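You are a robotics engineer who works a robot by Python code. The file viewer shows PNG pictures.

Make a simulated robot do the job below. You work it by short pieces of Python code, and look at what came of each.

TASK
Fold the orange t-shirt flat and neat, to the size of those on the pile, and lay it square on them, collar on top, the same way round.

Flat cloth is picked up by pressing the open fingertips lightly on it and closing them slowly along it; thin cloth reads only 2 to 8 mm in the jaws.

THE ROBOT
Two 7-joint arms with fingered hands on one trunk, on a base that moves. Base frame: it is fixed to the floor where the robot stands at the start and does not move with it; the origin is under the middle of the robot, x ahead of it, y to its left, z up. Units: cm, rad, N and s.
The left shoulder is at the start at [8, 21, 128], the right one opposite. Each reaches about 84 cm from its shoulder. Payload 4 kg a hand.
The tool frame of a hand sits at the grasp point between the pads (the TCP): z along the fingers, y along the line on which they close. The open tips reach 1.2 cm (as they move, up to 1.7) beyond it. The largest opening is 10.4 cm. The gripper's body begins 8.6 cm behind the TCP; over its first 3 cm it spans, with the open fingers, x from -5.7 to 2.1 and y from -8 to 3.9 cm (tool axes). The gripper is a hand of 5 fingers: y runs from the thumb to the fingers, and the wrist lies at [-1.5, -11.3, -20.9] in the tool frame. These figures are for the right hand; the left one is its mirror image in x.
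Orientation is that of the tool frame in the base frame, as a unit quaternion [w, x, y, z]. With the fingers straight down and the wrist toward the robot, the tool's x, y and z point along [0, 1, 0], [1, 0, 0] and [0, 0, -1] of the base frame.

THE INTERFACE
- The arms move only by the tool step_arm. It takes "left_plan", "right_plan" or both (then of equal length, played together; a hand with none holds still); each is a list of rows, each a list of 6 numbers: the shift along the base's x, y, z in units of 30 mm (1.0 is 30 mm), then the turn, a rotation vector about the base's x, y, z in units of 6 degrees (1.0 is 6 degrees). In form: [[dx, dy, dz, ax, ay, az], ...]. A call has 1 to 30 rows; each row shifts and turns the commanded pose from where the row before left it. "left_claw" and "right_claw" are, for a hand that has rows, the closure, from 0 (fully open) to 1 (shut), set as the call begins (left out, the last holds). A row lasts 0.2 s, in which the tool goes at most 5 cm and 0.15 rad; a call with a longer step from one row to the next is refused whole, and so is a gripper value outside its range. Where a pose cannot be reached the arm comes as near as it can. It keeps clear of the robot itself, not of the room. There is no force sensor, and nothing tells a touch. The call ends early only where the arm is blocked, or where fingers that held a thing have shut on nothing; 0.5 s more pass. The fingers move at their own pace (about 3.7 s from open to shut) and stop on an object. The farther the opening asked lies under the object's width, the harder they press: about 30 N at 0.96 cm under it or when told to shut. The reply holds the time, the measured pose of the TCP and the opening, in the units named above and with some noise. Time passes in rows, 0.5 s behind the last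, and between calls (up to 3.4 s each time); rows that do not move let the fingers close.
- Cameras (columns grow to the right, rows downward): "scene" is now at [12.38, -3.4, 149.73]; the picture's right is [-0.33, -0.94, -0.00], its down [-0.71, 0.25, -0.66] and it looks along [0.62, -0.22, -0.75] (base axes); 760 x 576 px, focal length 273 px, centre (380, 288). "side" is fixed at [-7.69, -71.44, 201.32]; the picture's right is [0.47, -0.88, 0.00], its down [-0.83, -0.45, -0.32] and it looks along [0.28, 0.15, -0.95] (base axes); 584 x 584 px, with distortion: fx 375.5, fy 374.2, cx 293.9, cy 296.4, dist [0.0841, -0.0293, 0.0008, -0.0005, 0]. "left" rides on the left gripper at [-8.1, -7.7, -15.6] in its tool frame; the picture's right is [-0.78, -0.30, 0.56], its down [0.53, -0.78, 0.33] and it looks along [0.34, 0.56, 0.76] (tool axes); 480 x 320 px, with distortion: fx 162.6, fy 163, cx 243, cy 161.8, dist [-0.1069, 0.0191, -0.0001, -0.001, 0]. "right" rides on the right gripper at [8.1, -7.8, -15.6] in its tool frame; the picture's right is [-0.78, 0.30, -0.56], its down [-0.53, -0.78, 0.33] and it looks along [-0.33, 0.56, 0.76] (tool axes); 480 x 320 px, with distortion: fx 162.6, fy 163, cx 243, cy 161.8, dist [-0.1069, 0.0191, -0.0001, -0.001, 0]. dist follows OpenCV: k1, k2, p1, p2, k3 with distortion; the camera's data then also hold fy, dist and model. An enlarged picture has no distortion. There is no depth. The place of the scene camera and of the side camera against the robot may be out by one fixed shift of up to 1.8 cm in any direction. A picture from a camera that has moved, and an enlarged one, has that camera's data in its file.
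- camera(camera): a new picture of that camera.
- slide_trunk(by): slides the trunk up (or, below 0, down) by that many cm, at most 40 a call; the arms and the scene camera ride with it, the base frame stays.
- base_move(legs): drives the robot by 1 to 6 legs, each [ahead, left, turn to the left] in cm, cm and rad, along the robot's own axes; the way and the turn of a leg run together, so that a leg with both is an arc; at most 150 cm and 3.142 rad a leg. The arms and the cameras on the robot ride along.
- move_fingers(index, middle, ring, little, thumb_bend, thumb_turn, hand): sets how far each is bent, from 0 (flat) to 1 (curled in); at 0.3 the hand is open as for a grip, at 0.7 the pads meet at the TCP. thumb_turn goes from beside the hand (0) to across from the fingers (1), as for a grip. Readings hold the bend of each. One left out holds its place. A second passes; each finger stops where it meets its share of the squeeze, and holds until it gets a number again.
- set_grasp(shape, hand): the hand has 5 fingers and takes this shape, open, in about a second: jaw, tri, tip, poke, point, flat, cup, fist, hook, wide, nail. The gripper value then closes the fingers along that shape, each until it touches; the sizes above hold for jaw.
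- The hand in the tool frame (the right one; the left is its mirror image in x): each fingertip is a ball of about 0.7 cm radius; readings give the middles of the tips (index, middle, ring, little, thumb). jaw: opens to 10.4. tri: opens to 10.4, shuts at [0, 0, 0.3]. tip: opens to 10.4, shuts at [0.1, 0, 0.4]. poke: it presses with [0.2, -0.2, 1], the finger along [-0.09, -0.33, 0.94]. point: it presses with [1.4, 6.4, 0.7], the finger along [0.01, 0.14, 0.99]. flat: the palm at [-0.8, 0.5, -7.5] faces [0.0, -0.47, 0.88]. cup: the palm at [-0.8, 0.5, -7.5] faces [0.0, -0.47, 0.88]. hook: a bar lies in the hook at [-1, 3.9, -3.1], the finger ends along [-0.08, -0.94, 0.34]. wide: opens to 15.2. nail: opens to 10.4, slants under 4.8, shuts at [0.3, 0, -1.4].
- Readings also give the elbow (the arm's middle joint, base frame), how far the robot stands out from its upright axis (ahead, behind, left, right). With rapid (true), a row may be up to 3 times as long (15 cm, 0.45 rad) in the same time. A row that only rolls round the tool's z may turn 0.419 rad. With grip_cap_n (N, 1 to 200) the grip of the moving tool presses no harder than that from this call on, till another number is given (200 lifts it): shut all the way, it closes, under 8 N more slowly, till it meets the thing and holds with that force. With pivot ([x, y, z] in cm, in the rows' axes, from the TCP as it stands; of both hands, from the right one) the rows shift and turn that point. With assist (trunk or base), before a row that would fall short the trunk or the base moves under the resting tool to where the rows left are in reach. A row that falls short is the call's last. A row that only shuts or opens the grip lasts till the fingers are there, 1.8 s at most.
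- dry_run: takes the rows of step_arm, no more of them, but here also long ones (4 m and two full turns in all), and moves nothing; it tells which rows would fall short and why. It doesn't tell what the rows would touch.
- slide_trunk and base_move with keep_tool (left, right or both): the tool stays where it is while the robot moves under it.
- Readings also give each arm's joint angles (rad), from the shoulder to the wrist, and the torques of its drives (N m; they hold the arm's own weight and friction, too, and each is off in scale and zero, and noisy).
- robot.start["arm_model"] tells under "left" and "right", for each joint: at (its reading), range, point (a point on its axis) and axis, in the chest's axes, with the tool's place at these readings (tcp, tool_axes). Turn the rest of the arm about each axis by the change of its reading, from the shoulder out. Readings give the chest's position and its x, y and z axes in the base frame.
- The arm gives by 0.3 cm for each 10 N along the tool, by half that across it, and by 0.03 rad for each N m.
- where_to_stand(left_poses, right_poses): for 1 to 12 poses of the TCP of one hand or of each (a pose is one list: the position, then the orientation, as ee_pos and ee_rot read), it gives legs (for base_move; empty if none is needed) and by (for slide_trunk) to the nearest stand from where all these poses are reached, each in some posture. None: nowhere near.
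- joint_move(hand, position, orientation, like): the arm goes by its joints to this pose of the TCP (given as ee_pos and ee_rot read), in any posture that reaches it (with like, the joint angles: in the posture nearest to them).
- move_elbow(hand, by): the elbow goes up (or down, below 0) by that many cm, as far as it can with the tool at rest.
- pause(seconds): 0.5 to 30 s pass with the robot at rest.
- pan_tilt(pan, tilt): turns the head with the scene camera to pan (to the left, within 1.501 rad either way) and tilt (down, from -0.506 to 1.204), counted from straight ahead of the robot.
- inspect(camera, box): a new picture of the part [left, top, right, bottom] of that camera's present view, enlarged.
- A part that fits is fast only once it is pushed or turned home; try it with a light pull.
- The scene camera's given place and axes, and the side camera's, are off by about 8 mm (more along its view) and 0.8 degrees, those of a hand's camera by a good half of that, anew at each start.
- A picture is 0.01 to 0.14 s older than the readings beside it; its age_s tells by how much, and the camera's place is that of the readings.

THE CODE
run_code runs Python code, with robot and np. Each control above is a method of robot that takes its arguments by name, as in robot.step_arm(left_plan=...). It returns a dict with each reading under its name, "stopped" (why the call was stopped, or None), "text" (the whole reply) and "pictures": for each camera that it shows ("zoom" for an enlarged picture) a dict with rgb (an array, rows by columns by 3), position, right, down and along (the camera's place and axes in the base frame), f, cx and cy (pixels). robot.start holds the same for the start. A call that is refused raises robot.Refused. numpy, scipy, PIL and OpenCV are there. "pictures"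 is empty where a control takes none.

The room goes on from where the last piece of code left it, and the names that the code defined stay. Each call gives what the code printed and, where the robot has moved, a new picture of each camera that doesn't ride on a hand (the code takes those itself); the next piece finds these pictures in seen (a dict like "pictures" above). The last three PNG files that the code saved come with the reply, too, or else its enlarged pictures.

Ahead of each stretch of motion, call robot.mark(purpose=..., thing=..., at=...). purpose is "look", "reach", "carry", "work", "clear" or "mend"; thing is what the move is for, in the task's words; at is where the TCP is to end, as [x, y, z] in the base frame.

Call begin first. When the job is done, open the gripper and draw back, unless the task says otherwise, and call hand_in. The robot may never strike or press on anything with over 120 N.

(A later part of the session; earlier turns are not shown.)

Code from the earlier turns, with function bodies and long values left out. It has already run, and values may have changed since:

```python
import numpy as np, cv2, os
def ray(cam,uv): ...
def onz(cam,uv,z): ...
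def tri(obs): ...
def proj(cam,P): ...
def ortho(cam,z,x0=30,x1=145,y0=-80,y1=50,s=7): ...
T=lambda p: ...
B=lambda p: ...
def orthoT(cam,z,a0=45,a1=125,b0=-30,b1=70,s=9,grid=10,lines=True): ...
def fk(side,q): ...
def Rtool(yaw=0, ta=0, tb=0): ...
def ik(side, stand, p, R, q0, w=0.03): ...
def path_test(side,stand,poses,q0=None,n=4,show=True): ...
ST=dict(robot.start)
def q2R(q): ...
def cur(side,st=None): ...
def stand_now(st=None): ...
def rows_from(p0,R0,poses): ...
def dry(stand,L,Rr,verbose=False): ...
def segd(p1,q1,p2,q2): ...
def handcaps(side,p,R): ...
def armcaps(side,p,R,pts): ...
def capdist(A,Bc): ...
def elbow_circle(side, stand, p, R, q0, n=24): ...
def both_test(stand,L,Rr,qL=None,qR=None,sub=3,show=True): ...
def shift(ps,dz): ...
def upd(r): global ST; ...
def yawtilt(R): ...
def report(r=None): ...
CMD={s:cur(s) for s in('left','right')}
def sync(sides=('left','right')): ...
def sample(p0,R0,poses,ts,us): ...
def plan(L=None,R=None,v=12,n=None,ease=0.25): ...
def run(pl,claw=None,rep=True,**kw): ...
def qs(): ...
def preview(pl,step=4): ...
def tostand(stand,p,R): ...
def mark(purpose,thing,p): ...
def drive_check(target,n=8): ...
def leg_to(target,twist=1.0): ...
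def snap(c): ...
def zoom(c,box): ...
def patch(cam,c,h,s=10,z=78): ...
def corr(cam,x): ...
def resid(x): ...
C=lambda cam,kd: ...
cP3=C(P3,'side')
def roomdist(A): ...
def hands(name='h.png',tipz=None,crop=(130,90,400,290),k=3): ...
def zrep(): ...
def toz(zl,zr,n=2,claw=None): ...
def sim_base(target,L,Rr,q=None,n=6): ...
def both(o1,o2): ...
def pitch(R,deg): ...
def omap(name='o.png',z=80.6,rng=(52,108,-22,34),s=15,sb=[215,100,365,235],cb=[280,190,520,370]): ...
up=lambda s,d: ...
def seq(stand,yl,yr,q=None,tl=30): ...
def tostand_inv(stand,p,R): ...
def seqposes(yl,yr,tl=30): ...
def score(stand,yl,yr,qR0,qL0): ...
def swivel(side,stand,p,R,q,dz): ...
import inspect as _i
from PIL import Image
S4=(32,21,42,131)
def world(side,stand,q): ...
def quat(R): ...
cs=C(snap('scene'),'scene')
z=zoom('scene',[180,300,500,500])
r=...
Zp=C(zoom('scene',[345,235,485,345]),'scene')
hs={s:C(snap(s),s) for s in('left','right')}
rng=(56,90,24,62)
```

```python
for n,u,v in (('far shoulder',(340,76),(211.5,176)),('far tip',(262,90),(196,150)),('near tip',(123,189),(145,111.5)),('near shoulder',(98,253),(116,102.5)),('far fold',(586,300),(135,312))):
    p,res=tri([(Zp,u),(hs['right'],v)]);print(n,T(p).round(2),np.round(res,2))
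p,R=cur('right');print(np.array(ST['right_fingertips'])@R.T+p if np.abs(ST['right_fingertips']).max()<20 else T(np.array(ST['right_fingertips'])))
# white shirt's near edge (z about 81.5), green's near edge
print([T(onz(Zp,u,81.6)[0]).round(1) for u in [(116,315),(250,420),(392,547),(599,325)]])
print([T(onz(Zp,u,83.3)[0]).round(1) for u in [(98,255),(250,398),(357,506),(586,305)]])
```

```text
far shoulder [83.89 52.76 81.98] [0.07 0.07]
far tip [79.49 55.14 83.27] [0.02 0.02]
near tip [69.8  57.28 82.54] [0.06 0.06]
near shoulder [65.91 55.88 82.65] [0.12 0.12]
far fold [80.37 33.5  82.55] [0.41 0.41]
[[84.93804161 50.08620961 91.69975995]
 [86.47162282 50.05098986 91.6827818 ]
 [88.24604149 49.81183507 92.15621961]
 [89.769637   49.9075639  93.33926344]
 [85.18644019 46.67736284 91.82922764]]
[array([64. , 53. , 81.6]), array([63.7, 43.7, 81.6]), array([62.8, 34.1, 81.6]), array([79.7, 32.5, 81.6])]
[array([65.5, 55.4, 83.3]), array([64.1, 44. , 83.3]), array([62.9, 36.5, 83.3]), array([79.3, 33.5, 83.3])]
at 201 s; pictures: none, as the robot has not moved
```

```python
mark('mend','green shirt on the pile',(82.8,48.2,83.25))
Rr=Rtool(85)
run(plan(R=[((85.3,48.5,84.2),Rr),((85.0,48.5,83.3),Rr),((84.4,48.45,83.25),Rr),((82.8,48.2,83.25),Rr)],v=6))
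zrep()
Zp2=C(zoom('scene',[345,235,485,345]),'scene');hr=C(snap('right'),'right')
Image.fromarray(Zp2['rgb']).save('z.png')
Image.fromarray(cv2.resize(hr['rgb'],None,fx=3,fy=3,interpolation=cv2.INTER_CUBIC)).save('h.png')
Image.fromarray(np.hstack([orthoT(c,83.0,*rng,17,5) for c in (cP3,Zp2,hr)])).save('o.png')
```

```text
left [63.16 28.8  92.05] yaw/tilt 19.8 0.4 gap 2.05 elbow [ 27.  39. 101.] q [-1.46  0.21  0.25  1.7  -0.52 -1.44  0.77] room 16 upper-wall
right [82.84 48.2  83.2 ] yaw/tilt 85.0 0.1 gap 1.88 elbow [ 75.   9. 112.] q [ 0.71  0.9  -1.62  1.11  1.2  -0.64 -0.39] room 9 fing-wall
stand [ 31.9  20.9  41.5 131. ] self 7 fing-cam t 203.7
left cmd [63.14 28.8  92.11] meas [63.16 28.8  92.05] dz -0.06 gap 2.05 tq [-0.3, 6.5, -0.22, 5.45, -0.66, 0.54, 0.01] tipz [0.36, 0.39, -0.01, -1.18, 0.28]
right cmd [82.8  48.2  83.25] meas [82.84 48.2  83.2 ] dz -0.05 gap 1.88 tq [0.14, 15.36, 4.58, 5.04, 0.15, 0.59, 0.11] tipz [0.42, 0.44, -0.03, -1.21, 0.29]
at 204 s; pictures: scene, side, z.png, h.png, o.png
```

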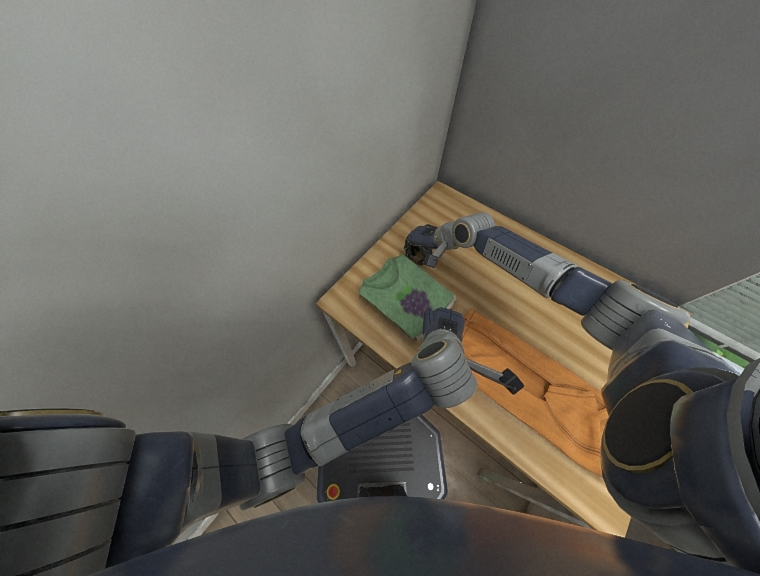

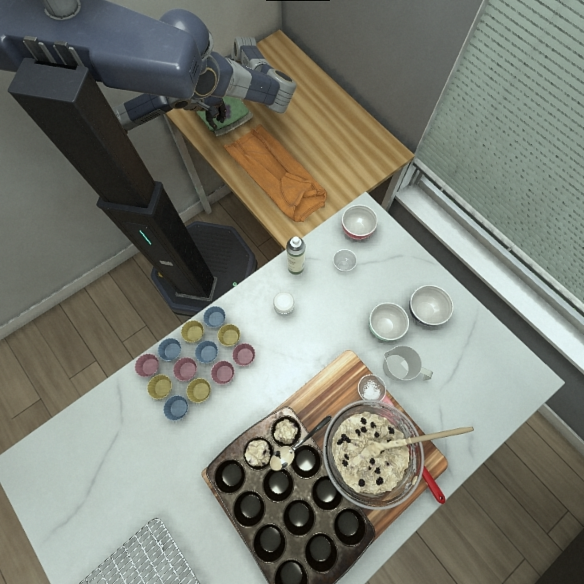

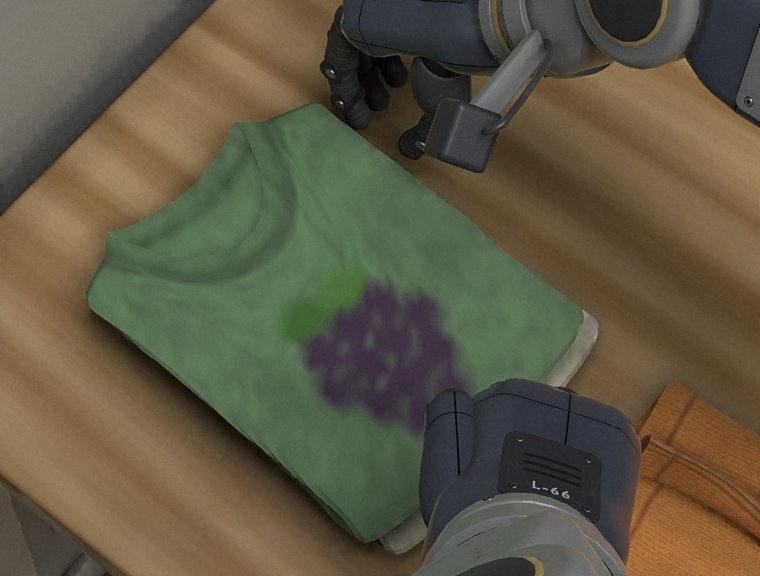

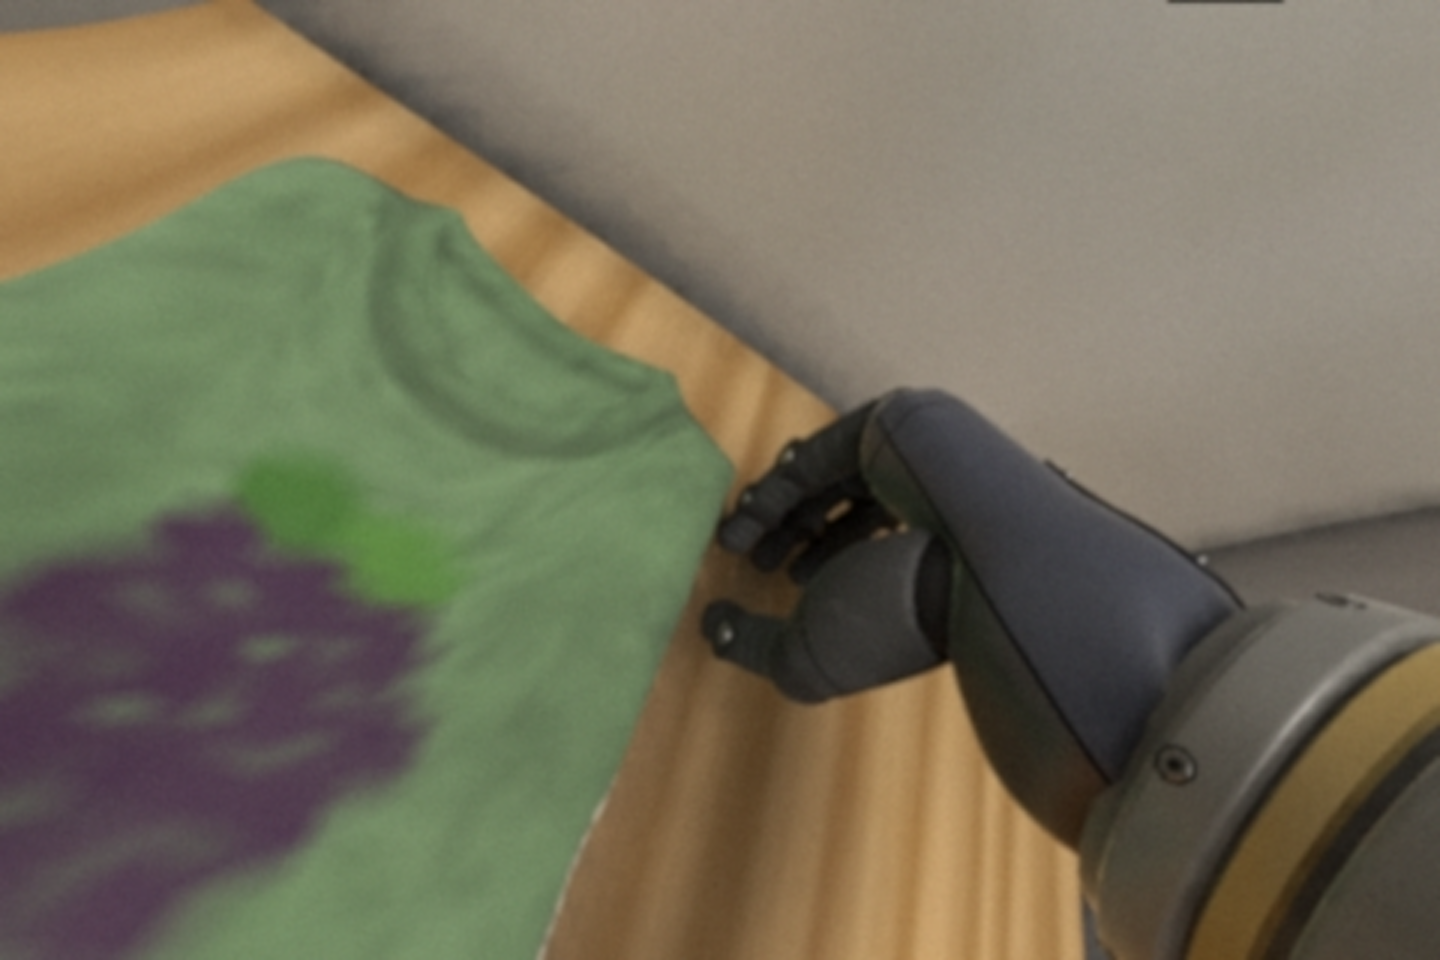

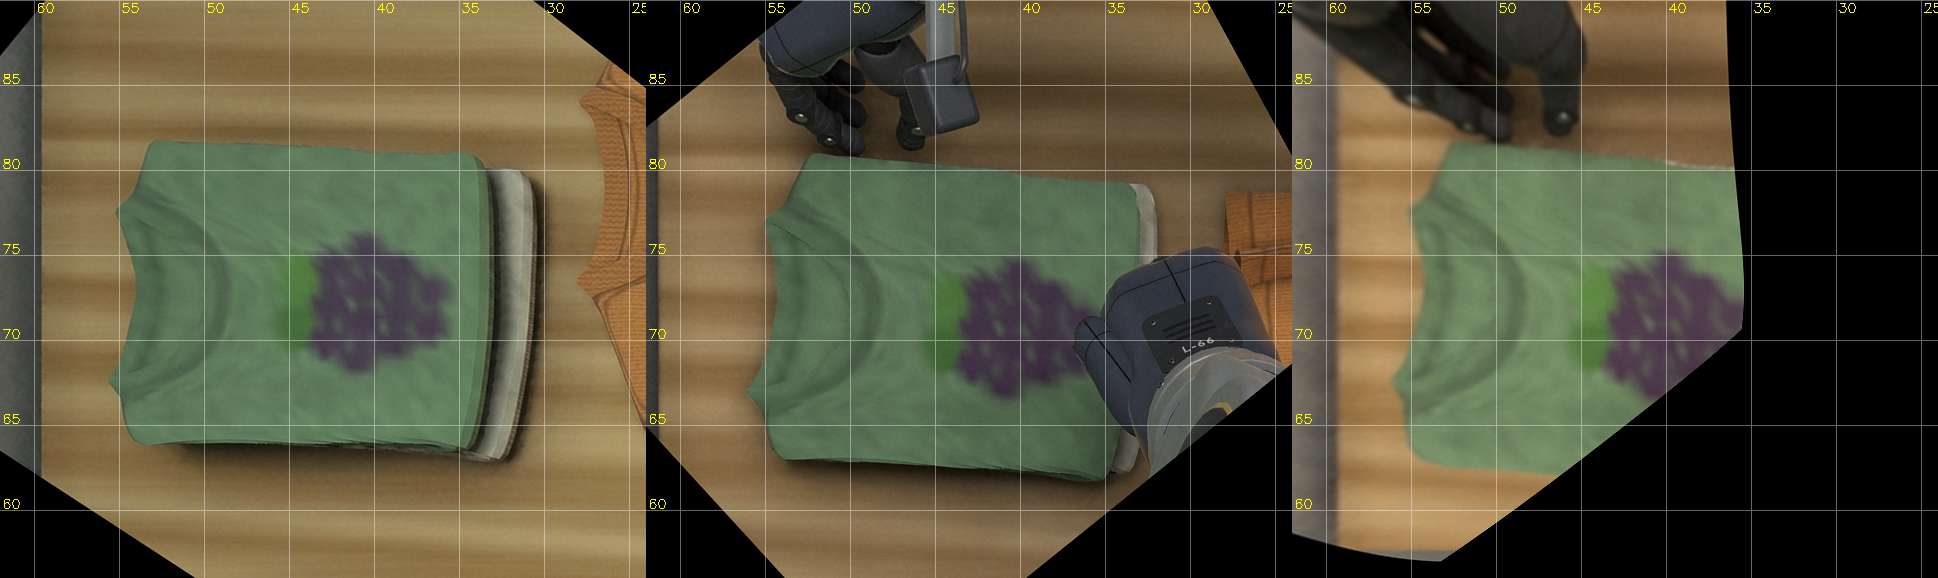

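```python
hl=C(snap('left'),'left');Zw=C(zoom('side',[205,100,305,190]),'side')
rng2=(57,87,12,38)
Image.fromarray(np.hstack([orthoT(c,80.7,*rng2,24,5) for c in (hl,Zw)])).save('o.png')
pl=plan(L=[((63.3,28.4,91.5),Rtool(22)),((63.6,27.5,90),Rtool(30)),((64.3,26,87),Rtool(40)),((64.5,25.6,84.5),Rtool(42))],
        R=[((83.8,48,85.5),Rtool(85)),((82.5,42,90),Rtool(92)),((79.6,27.5,88),Rtool(102)),((79.2,25.8,84.5),Rtool(102))],v=14)
preview(pl,2)
```

```text
L [63. 29. 92.] e0.0 elb [ 27.  38. 101.] 17 upper-wall | R [84. 48. 85.] e0.0 elb [ 76.   9. 113.] 9 fing-wall | self 8 fing-cam q6 -1.4 -0.7
L [63. 28. 91.] e0.0 elb [ 28.  38. 102.] 17 upper-wall | R [83. 46. 88.] e0.0 elb [ 76.   6. 114.] 12 fing-wall | self 9 palm-cam q6 -1.5 -0.8
L [64. 27. 90.] e0.0 elb [ 28.  37. 102.] 17 upper-wall | R [82. 40. 90.] e0.0 elb [ 75.   1. 115.] 17 fing-wall | self 8 palm-cam q6 -1.5 -0.8
L [64. 27. 89.] e0.0 elb [ 29.  36. 102.] 17 upper-wall | R [81. 35. 90.] e0.0 elb [ 72.  -4. 115.] 23 fing-wall | self 8 palm-cam q6 -1.5 -0.9
L [64. 26. 88.] e0.0 elb [ 29.  36. 102.] 17 upper-wall | R [80. 29. 89.] e0.0 elb [ 69.  -7. 115.] 22 upper-bowl | self 6 cam-cam q6 -1.5 -0.9
L [64. 26. 86.] e0.0 elb [ 30.  35. 102.] 17 upper-wall | R [79. 26. 86.] e0.0 elb [ 67.  -9. 114.] 21 upper-can | self 4 cam-cam q6 -1.5 -0.9
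L [64. 26. 84.] e0.0 elb [ 30.  35. 102.] 17 upper-wall | R [79. 26. 84.] e0.0 elb [ 66.  -9. 113.] 20 upper-can | self 3 cam-cam q6 -1.4 -0.9
14 rows: every row is in reach
at 204 s; pictures: scene, side, o.png
```

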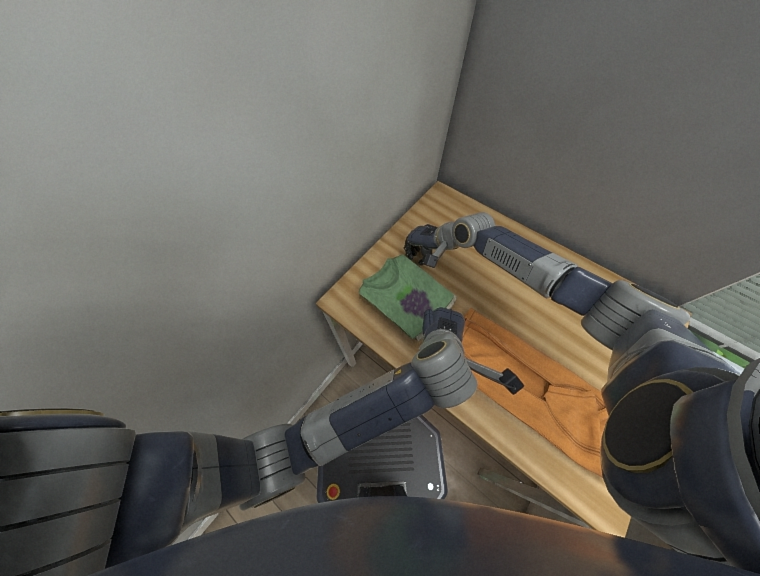

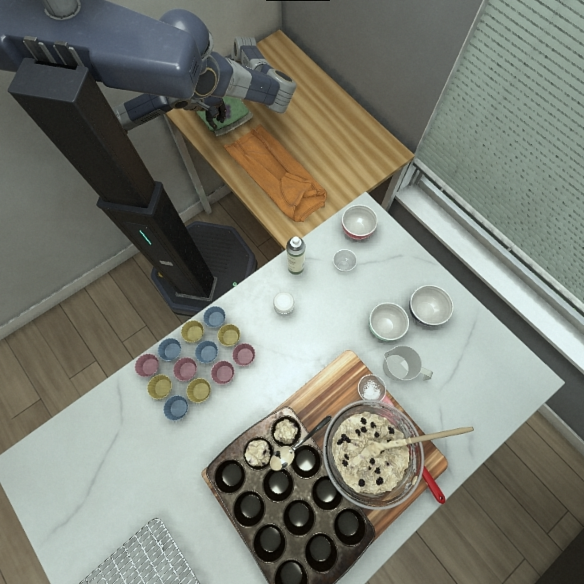

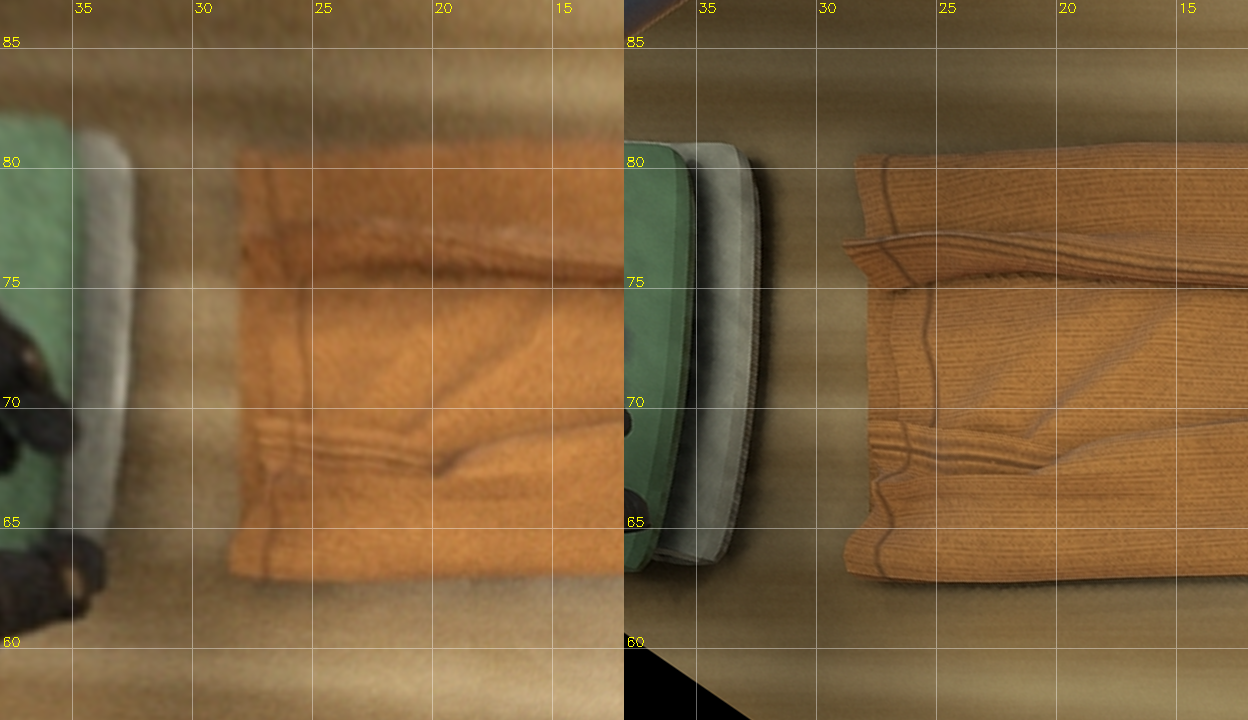

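```python
mark('reach','hem of the orange t-shirt',(64.7,26,81.3))
pl=plan(L=[((63.3,28.4,91.5),Rtool(22)),((63.6,27.5,90),Rtool(30)),((64.4,26.2,87),Rtool(40)),((64.7,25.9,83.3),Rtool(42))],
        R=[((83.8,48,85.5),Rtool(85)),((82.5,42,90),Rtool(92)),((79.5,27.3,88),Rtool(102)),((79.1,26.0,83.3),Rtool(102))],v=14)
run(pl,claw=0.79)
H=hands('h.png',80.8)
Image.fromarray(np.hstack([orthoT(H[c],80.7,*rng2,24,5) for c in H])).save('o.png')
for s in('left','right'):
    p,R=cur(s);print(s,(np.array(ST[s+'_fingertips'])@R.T+p).round(2))
```

```text
left [64.56 25.94 83.28] yaw/tilt 42.1 0.2 gap 2.18 elbow [ 30.  36. 102.] q [-1.52  0.35  0.24  1.23 -0.71 -1.42  1.36] room 17 upper-wall
right [79.15 26.08 83.3 ] yaw/tilt 102.0 0.4 gap 2.24 elbow [ 67.  -8. 113.] q [ 1.55  0.9  -1.94  1.5   1.51 -0.89 -1.18] room 21 upper-can
stand [ 31.9  20.9  41.5 131. ] self 3 cam-cam t 207.6
left [[66.16 26.66 82.91]
 [65.2  27.98 82.88]
 [64.08 29.31 83.36]
 [63.26 30.38 84.45]
 [63.17 24.63 83.01]]
right [[78.12 27.7  82.83]
 [79.76 28.13 82.87]
 [81.49 28.42 83.28]
 [82.96 28.93 84.53]
 [79.46 24.2  82.95]]
at 208 s; pictures: scene, side, h.png, o.png
```

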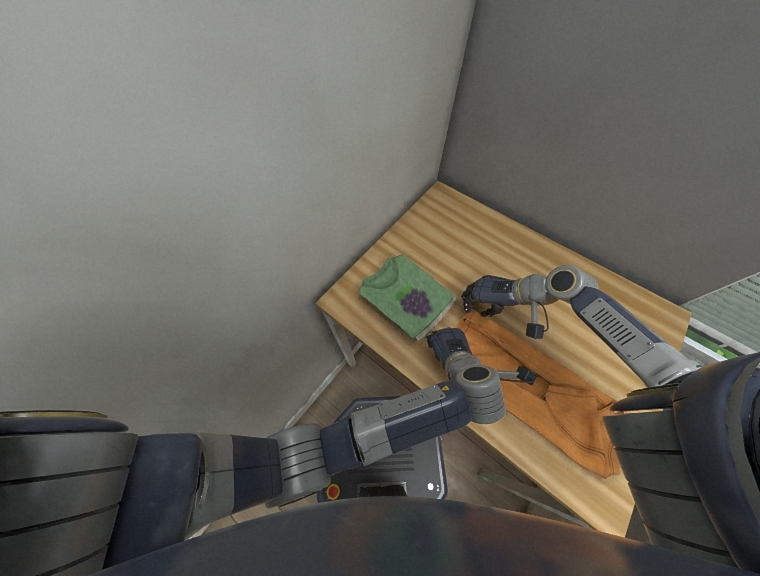

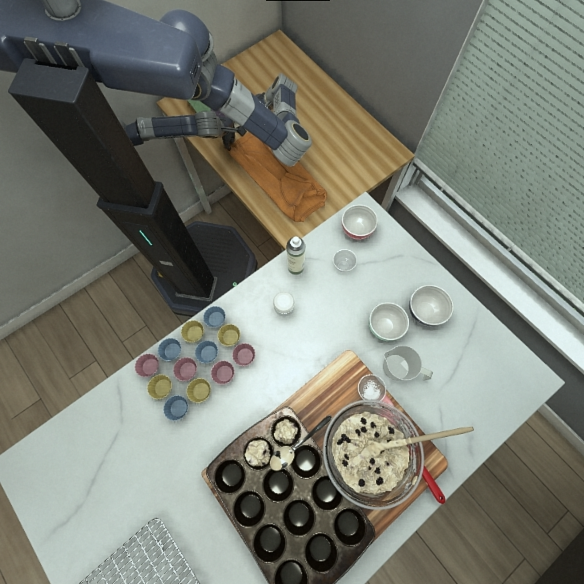

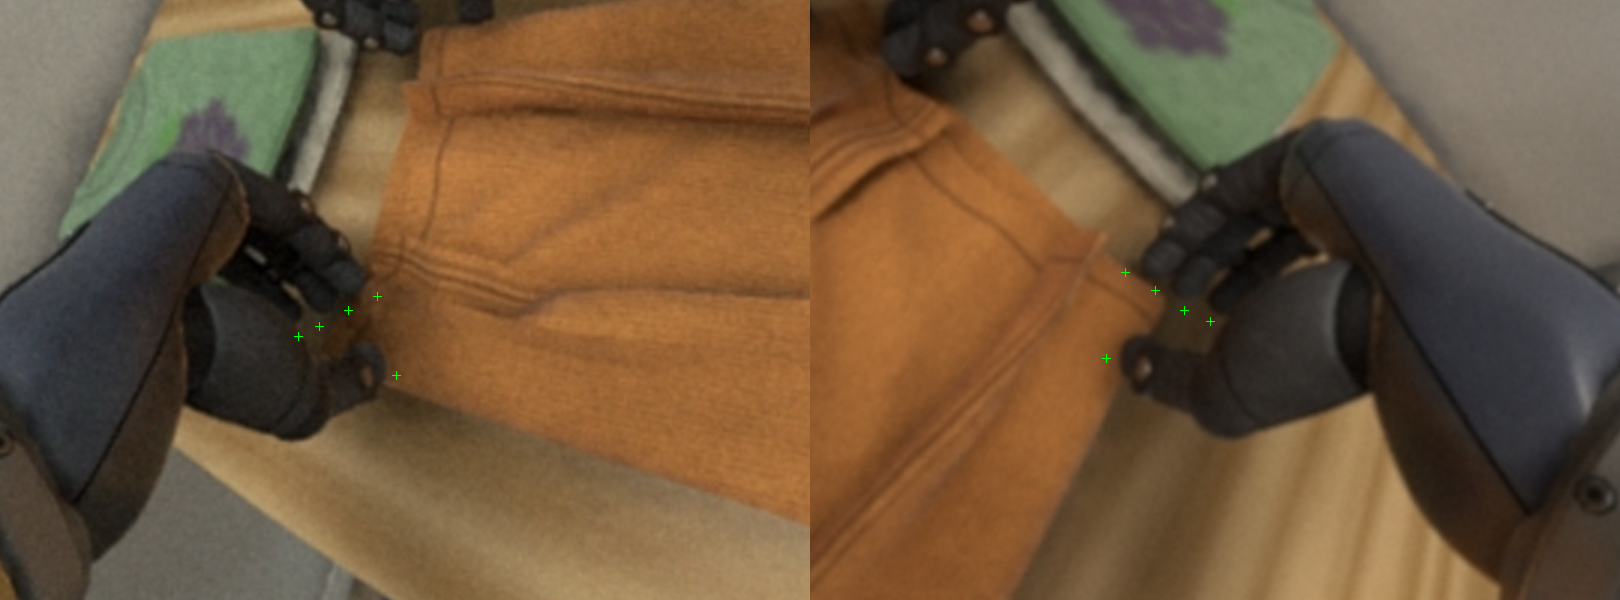

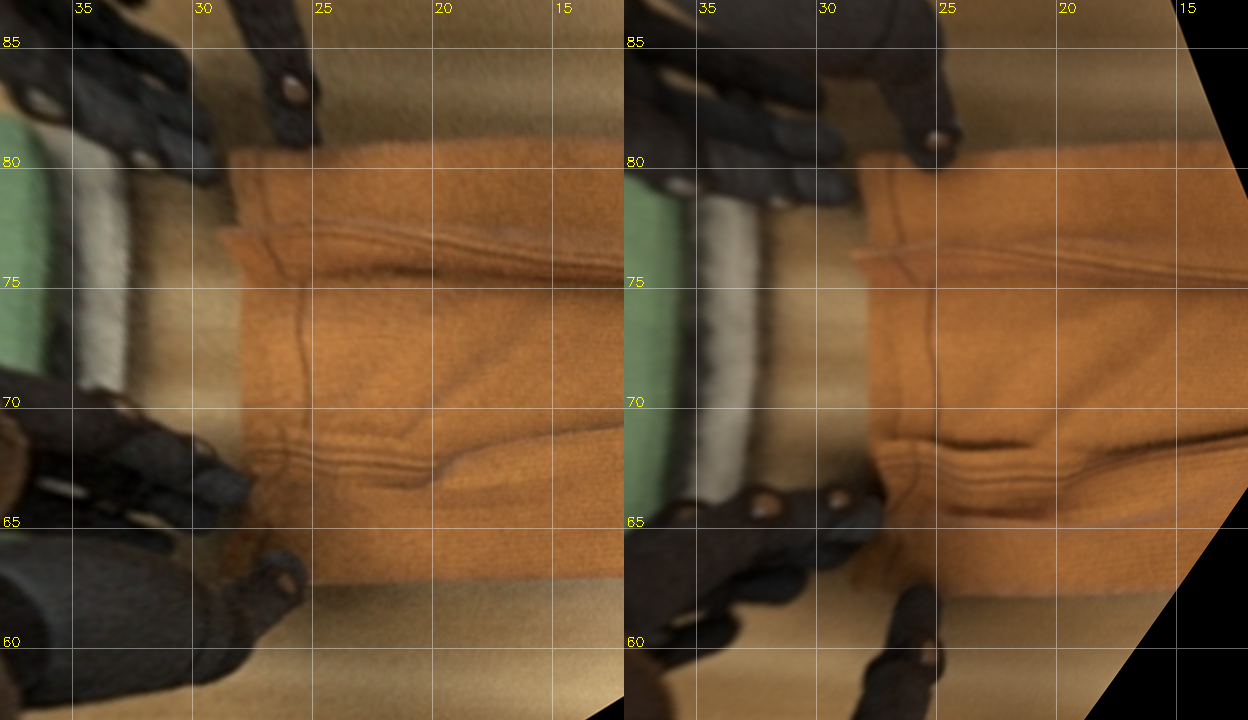

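```python
RL,RR=Rtool(42),Rtool(102)
run(plan(L=[((64.75,25.75,82.2),RL),((64.75,25.75,81.25),RL)],R=[((79.0,25.65,82.2),RR),((79.0,25.65,81.25),RR)],v=4),rep=False);zrep()
mark('work','hem of the orange t-shirt',(64.75,25.75,81.25))
run({s:[CMD[s]]*6 for s in('left','right')},claw=1.0,rep=False);zrep()
mark('carry','hem of the orange t-shirt',(65,27,88))
run(plan(L=[((64.75,25.9,84),RL),((64.75,26.6,87.5),RL)],R=[((79.0,25.8,84),RR),((79.0,26.5,87.5),RR)],v=7))
H=hands('h.png',crop=(110,60,420,320))
```

```text
left cmd [64.75 25.75 81.25] meas [64.67 25.78 81.49] dz 0.24 gap 2.28 tq [-0.36, 7.02, -0.32, 3.31, -0.07, 0.32, 0.02] tipz [0.41, 0.38, -0.08, -1.16, 0.27]
right cmd [79.   25.65 81.25] meas [79.05 25.8  81.45] dz 0.20 gap 2.31 tq [-0.83, 10.46, 3.02, 3.93, 0.14, 0.16, 0.04] tipz [0.47, 0.42, 0.0, -1.26, 0.36]
left cmd [64.75 25.75 81.25] meas [64.77 25.77 81.5 ] dz 0.25 gap 0.0 tq [-0.99, 5.92, -0.26, 3.36, 0.09, -0.17, -0.08] tipz [0.39, 0.46, 0.07, -1.34, 0.19]
right cmd [79.   25.65 81.25] meas [79.09 25.77 81.42] dz 0.17 gap 0.0 tq [-0.51, 9.84, 3.07, 4.02, 0.23, 0.18, 0.02] tipz [0.34, 0.34, -0.02, -1.2, 0.21]
left [64.65 26.64 87.45] yaw/tilt 42.1 0.2 gap 0.0 elbow [ 30.  36. 102.] q [-1.5   0.36  0.22  1.36 -0.7  -1.52  1.26] room 17 upper-wall
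right [79.11 26.58 87.48] yaw/tilt 101.9 0.4 gap 0.0 elbow [ 68.  -9. 114.] q [ 1.55  0.97 -1.9   1.61  1.51 -0.94 -1.06] room 21 upper-can
stand [ 31.9  20.9  41.5 131. ] self 3 cam-cam t 213.7
at 214 s; pictures: scene, side, h.png
```

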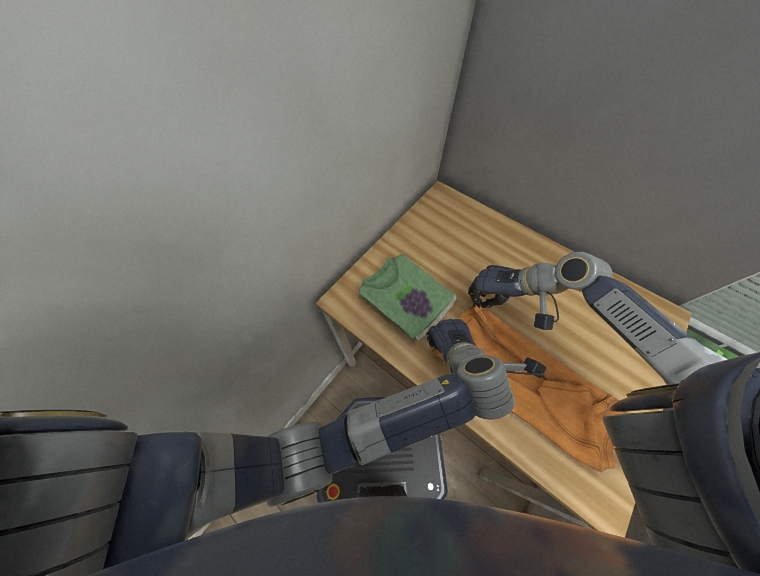

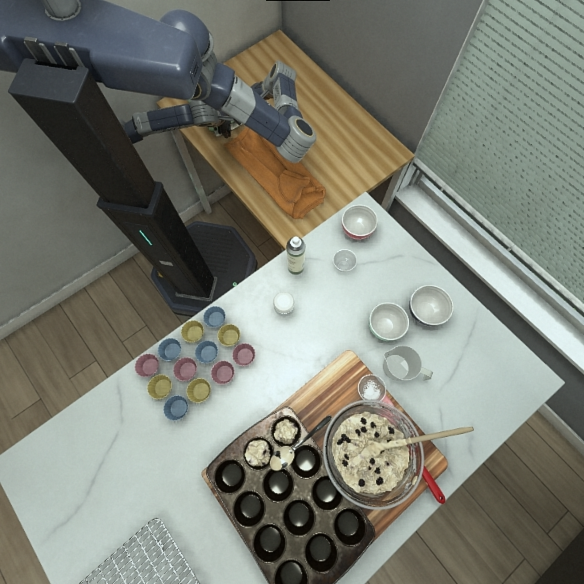

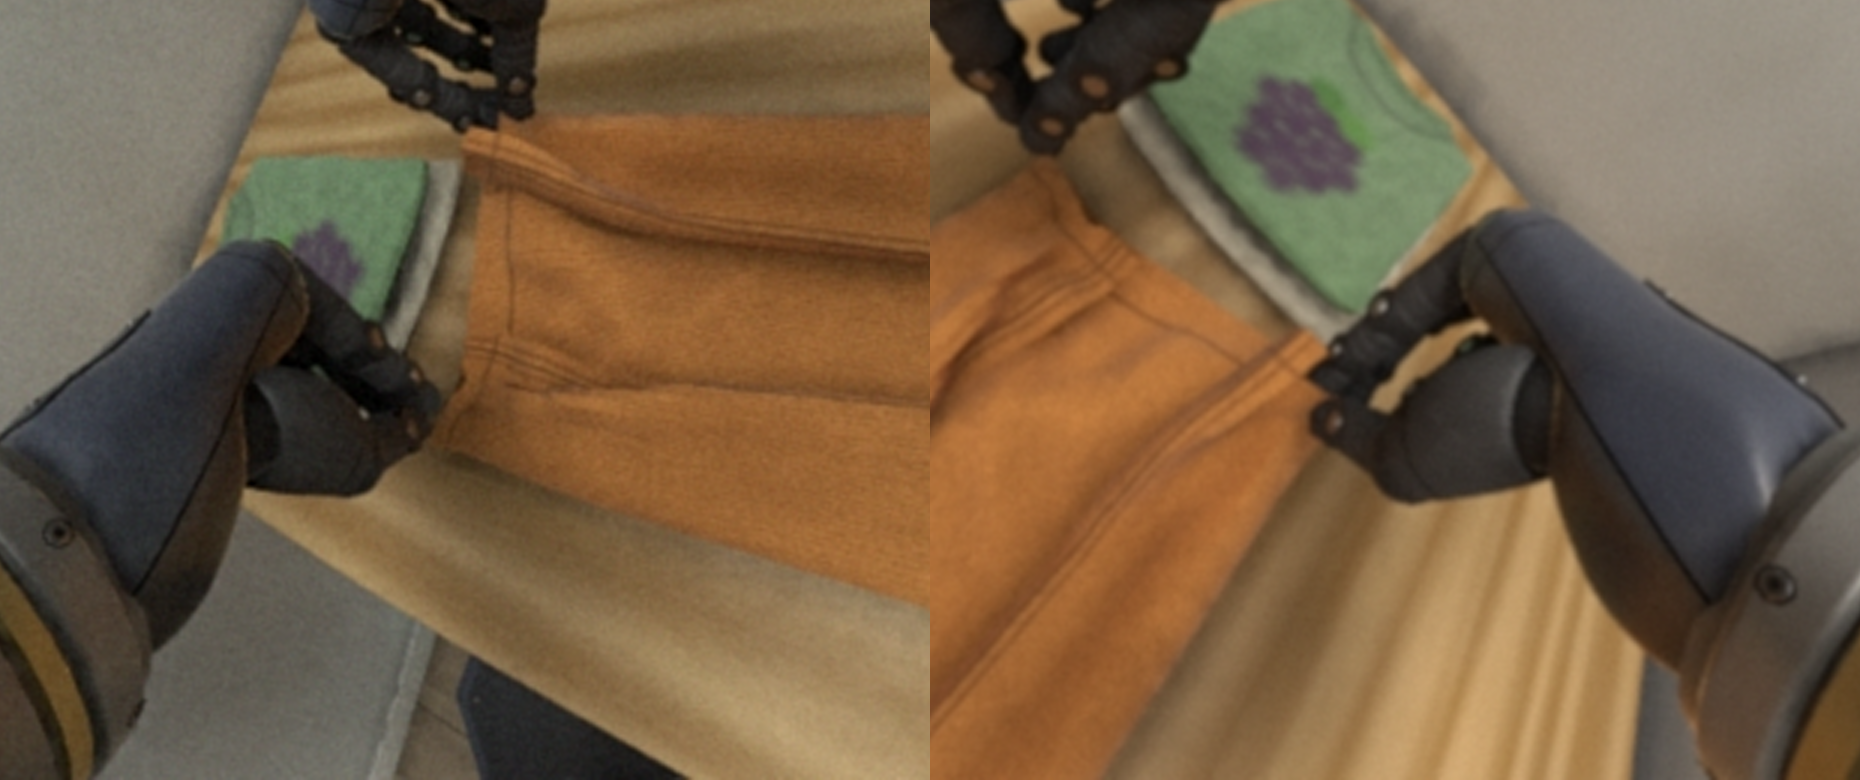

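```python
zr=C(zoom('right',[100,50,280,210]),'right');zl=C(zoom('left',[200,80,380,260]),'left');zs=C(zoom('scene',[420,280,640,480]),'scene')
Image.fromarray(np.hstack([cv2.resize(z['rgb'],(800,int(800*z['rgb'].shape[0]/z['rgb'].shape[1])))[:700] for z in (zr,zl)])).save('z.png')
Image.fromarray(zs['rgb']).save('z2.png')
Image.fromarray(np.hstack([orthoT(H[c],80.7,57,87,-15,38,16,5) for c in H])).save('o.png')
```

```text
at 215 s; pictures: z.png, z2.png, o.png
```

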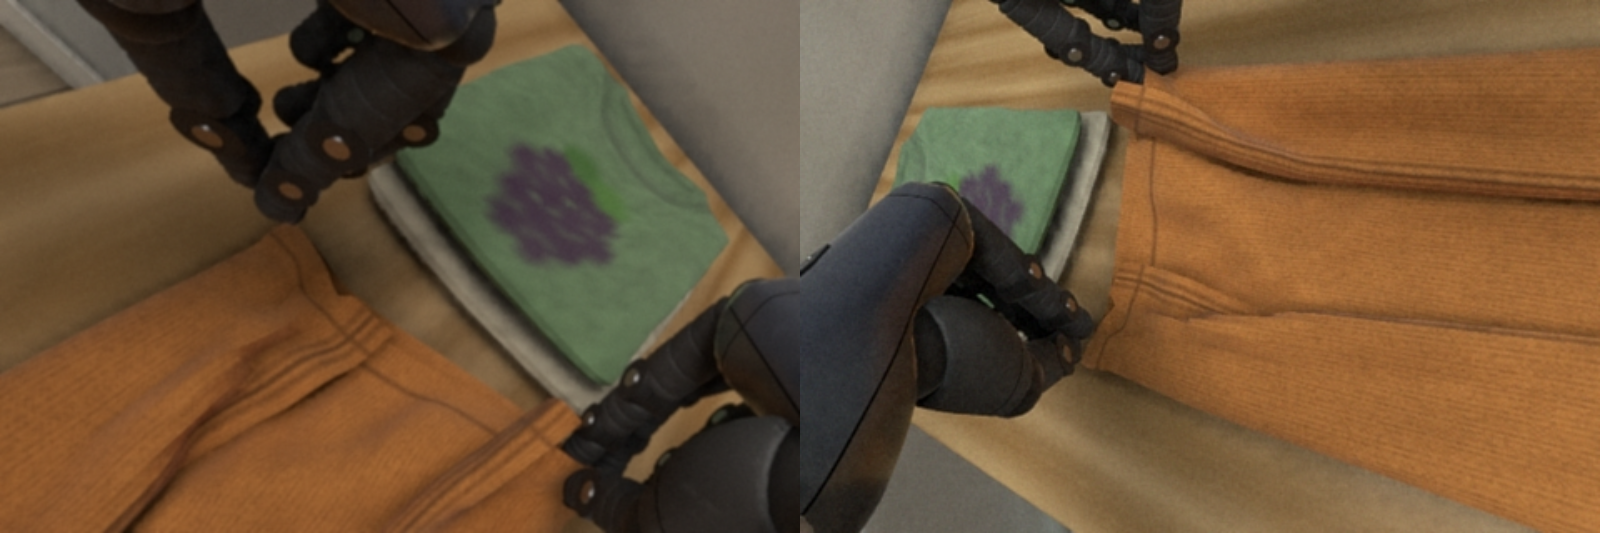

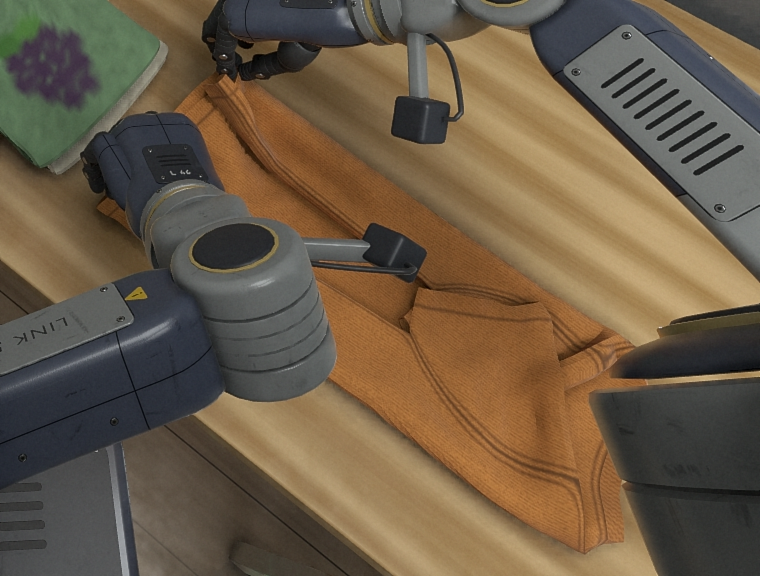

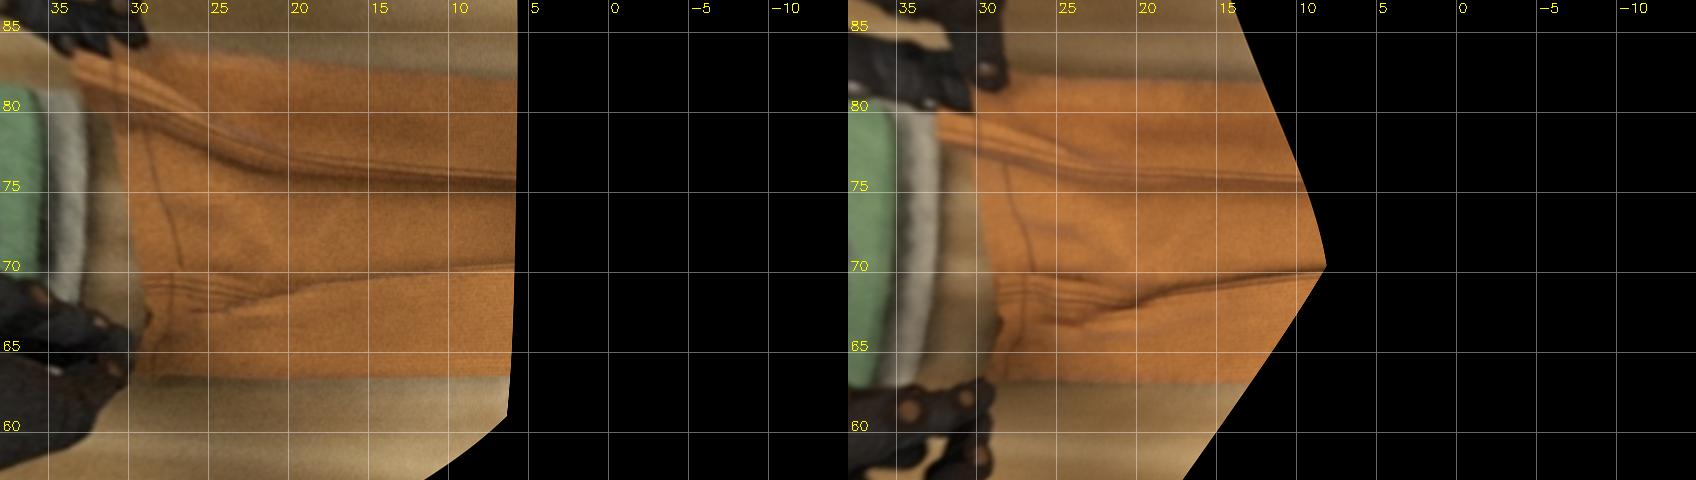

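```python
RL=Rtool(15)
pl=plan(L=[((65.1,26.7,86.5),Rtool(24)),((65.3,26.7,83.2),RL)],v=9)
both_test(stand_now(),[((65.3,26.7,81.3),RL),((65,38,95),RL),((65,45,97),RL),((65.5,51,85.5),RL)],[((79,26.5,87.5),RR),((79,38,95),RR),((79.3,45,97),RR),((79.5,50,85.5),RR)],*qs())
mark('mend','hem of the orange t-shirt',(65.3,26.7,81.3))
run(pl,claw=0.77)
H=hands('h.png',80.8)
Image.fromarray(np.hstack([orthoT(H[c],80.7,*rng2,24,5) for c in H])).save('o.png')
p,R=cur('left');print((np.array(ST['left_fingertips'])@R.T+p).round(2))
```

```text
L [65. 27. 81.] e0.0 elb [ 27.  39. 101.] 17 upper-wall | R [79. 26. 88.] e0.0 elb [ 67.  -9. 115.] 21 upper-can | self 7 fing-fing q6 -1.1 -0.9
L [65. 38. 95.] e0.0 elb [ 28.  39. 101.] 17 upper-wall | R [79. 38. 95.] e0.0 elb [ 75.  -2. 117.] 19 fing-wall | self 6 fing-palm q6 -1.4 -1.0
L [65. 45. 97.] e0.0 elb [ 29.  39. 101.] 13 palm-wall | R [79. 45. 97.] e0.0 elb [ 78.   5. 118.] 12 fing-wall | self 6 fing-palm q6 -1.4 -0.9
L [66. 51. 86.] e0.0 elb [ 26.  40. 101.] 7 palm-wall | R [80. 50. 86.] e0.0 elb [ 76.  11. 114.] 7 fing-wall | self 6 fing-palm q6 -1.0 -0.8
left [65.18 26.81 83.14] yaw/tilt 14.7 0.2 gap 2.28 elbow [ 27.  39. 101.] q [-1.4   0.2   0.2   1.4  -0.5  -1.14  0.83] room 17 upper-wall
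right [79.1  26.58 87.45] yaw/tilt 102.0 0.4 gap 0.0 elbow [ 67.  -9. 114.] q [ 1.55  0.97 -1.9   1.61  1.51 -0.94 -1.06] room 21 upper-can
stand [ 31.9  20.9  41.5 131. ] self 6 fing-fing t 216.7
[[67.2  26.69 82.77]
 [66.76 28.43 82.83]
 [66.39 30.03 83.17]
 [66.19 31.38 84.31]
 [63.22 26.33 82.86]]
at 217 s; pictures: scene, side, h.png, o.png
```

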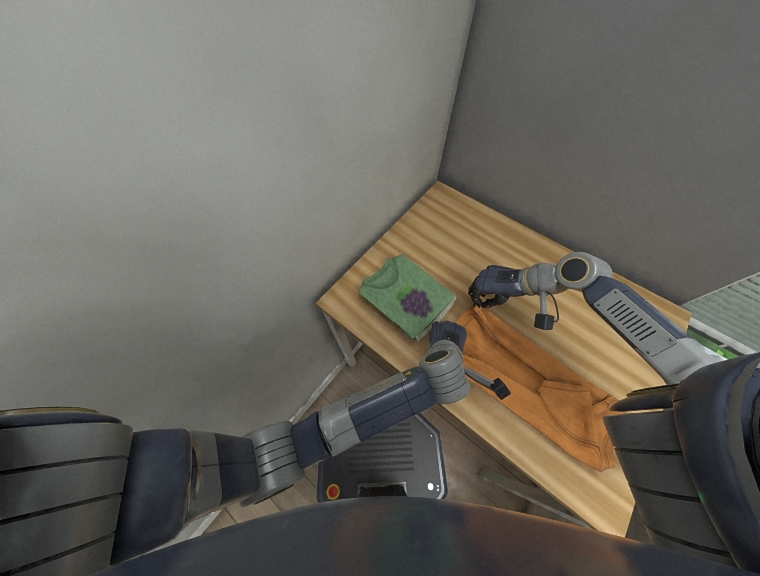

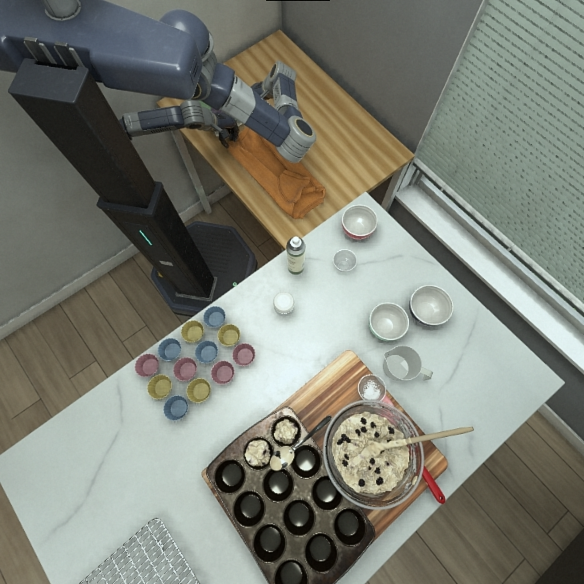

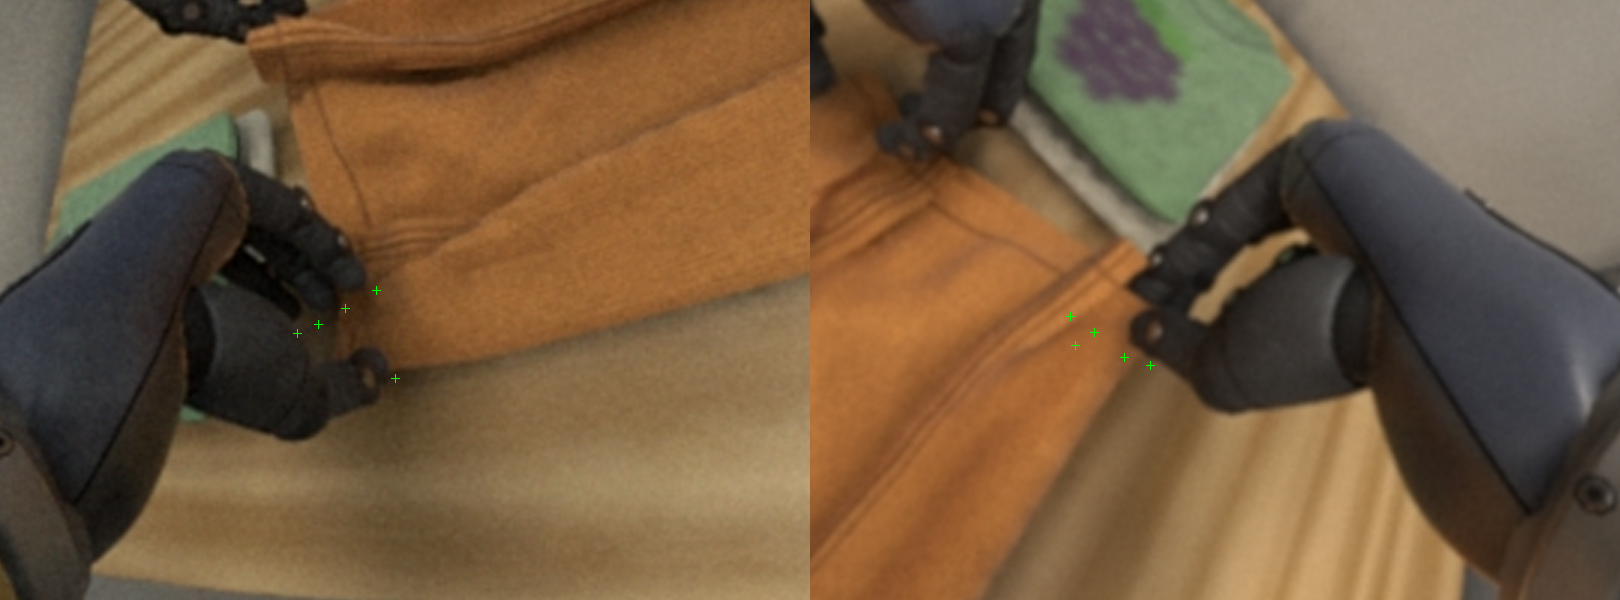

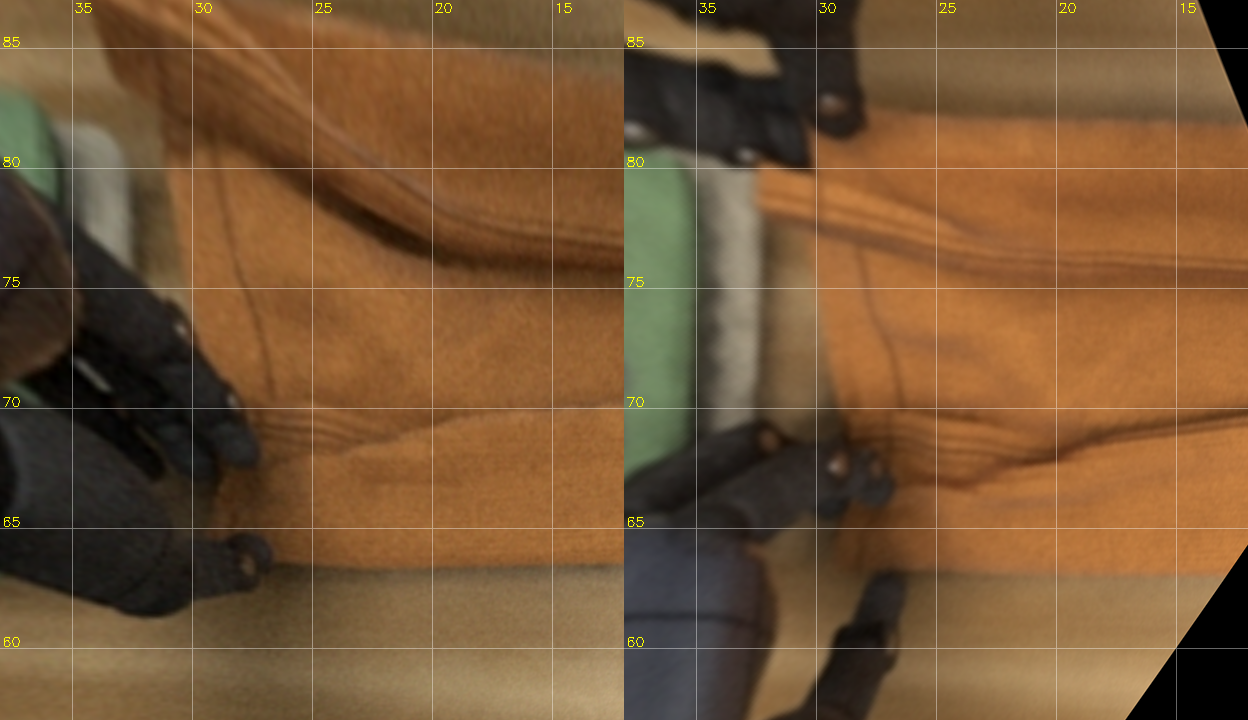

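```python
run(plan(L=[((65.85,26.35,82.2),RL),((65.85,26.35,81.2),RL)],v=4),rep=False);zrep()
run(plan(L=[((66.1,26.4,81.2),RL)],n=7,ease=0),claw=1.0,rep=False);zrep()
zr=C(zoom('right',[100,50,280,210]),'right')
run(plan(L=[((66.0,26.5,84),RL),((65.7,26.7,87.5),RL)],v=7))
H=hands('h.png',crop=(110,60,420,320));Image.fromarray(zr['rgb']).save('z.png')
```

```text
left cmd [65.85 26.35 81.2 ] meas [65.83 26.37 81.49] dz 0.29 gap 2.31 tq [-0.46, 5.24, -0.33, 3.95, -0.26, 0.18, 0.02] tipz [0.43, 0.29, -0.03, -1.17, 0.29]
right cmd [79.  26.5 87.5] meas [79.06 26.59 87.47] dz -0.03 gap 0.0 tq [-0.29, 10.93, 5.26, 4.47, 0.5, 0.47, 0.0] tipz [0.34, 0.34, -0.02, -1.2, 0.22]
left cmd [66.1 26.4 81.2] meas [66.05 26.27 81.5 ] dz 0.30 gap 0.0 tq [0.28, 5.12, 0.63, 3.36, -0.43, -0.07, -0.06] tipz [0.44, 0.37, -0.02, -1.27, 0.04]
right cmd [79.  26.5 87.5] meas [79.03 26.58 87.49] dz -0.01 gap 0.0 tq [-0.18, 11.63, 5.33, 4.6, 0.44, 0.48, 0.04] tipz [0.34, 0.34, -0.02, -1.2, 0.22]
left [65.62 26.72 87.44] yaw/tilt 14.8 0.2 gap 0.0 elbow [ 28.  38. 101.] q [-1.43  0.24  0.24  1.5  -0.49 -1.26  0.75] room 17 upper-wall
right [79.06 26.59 87.48] yaw/tilt 102.0 0.4 gap 0.0 elbow [ 67.  -9. 115.] q [ 1.55  0.97 -1.9   1.61  1.51 -0.94 -1.06] room 21 upper-can
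stand [ 31.9  20.9  41.5 131. ] self 5 fing-palm t 222.7
at 223 s; pictures: scene, side, h.png, z.png
```

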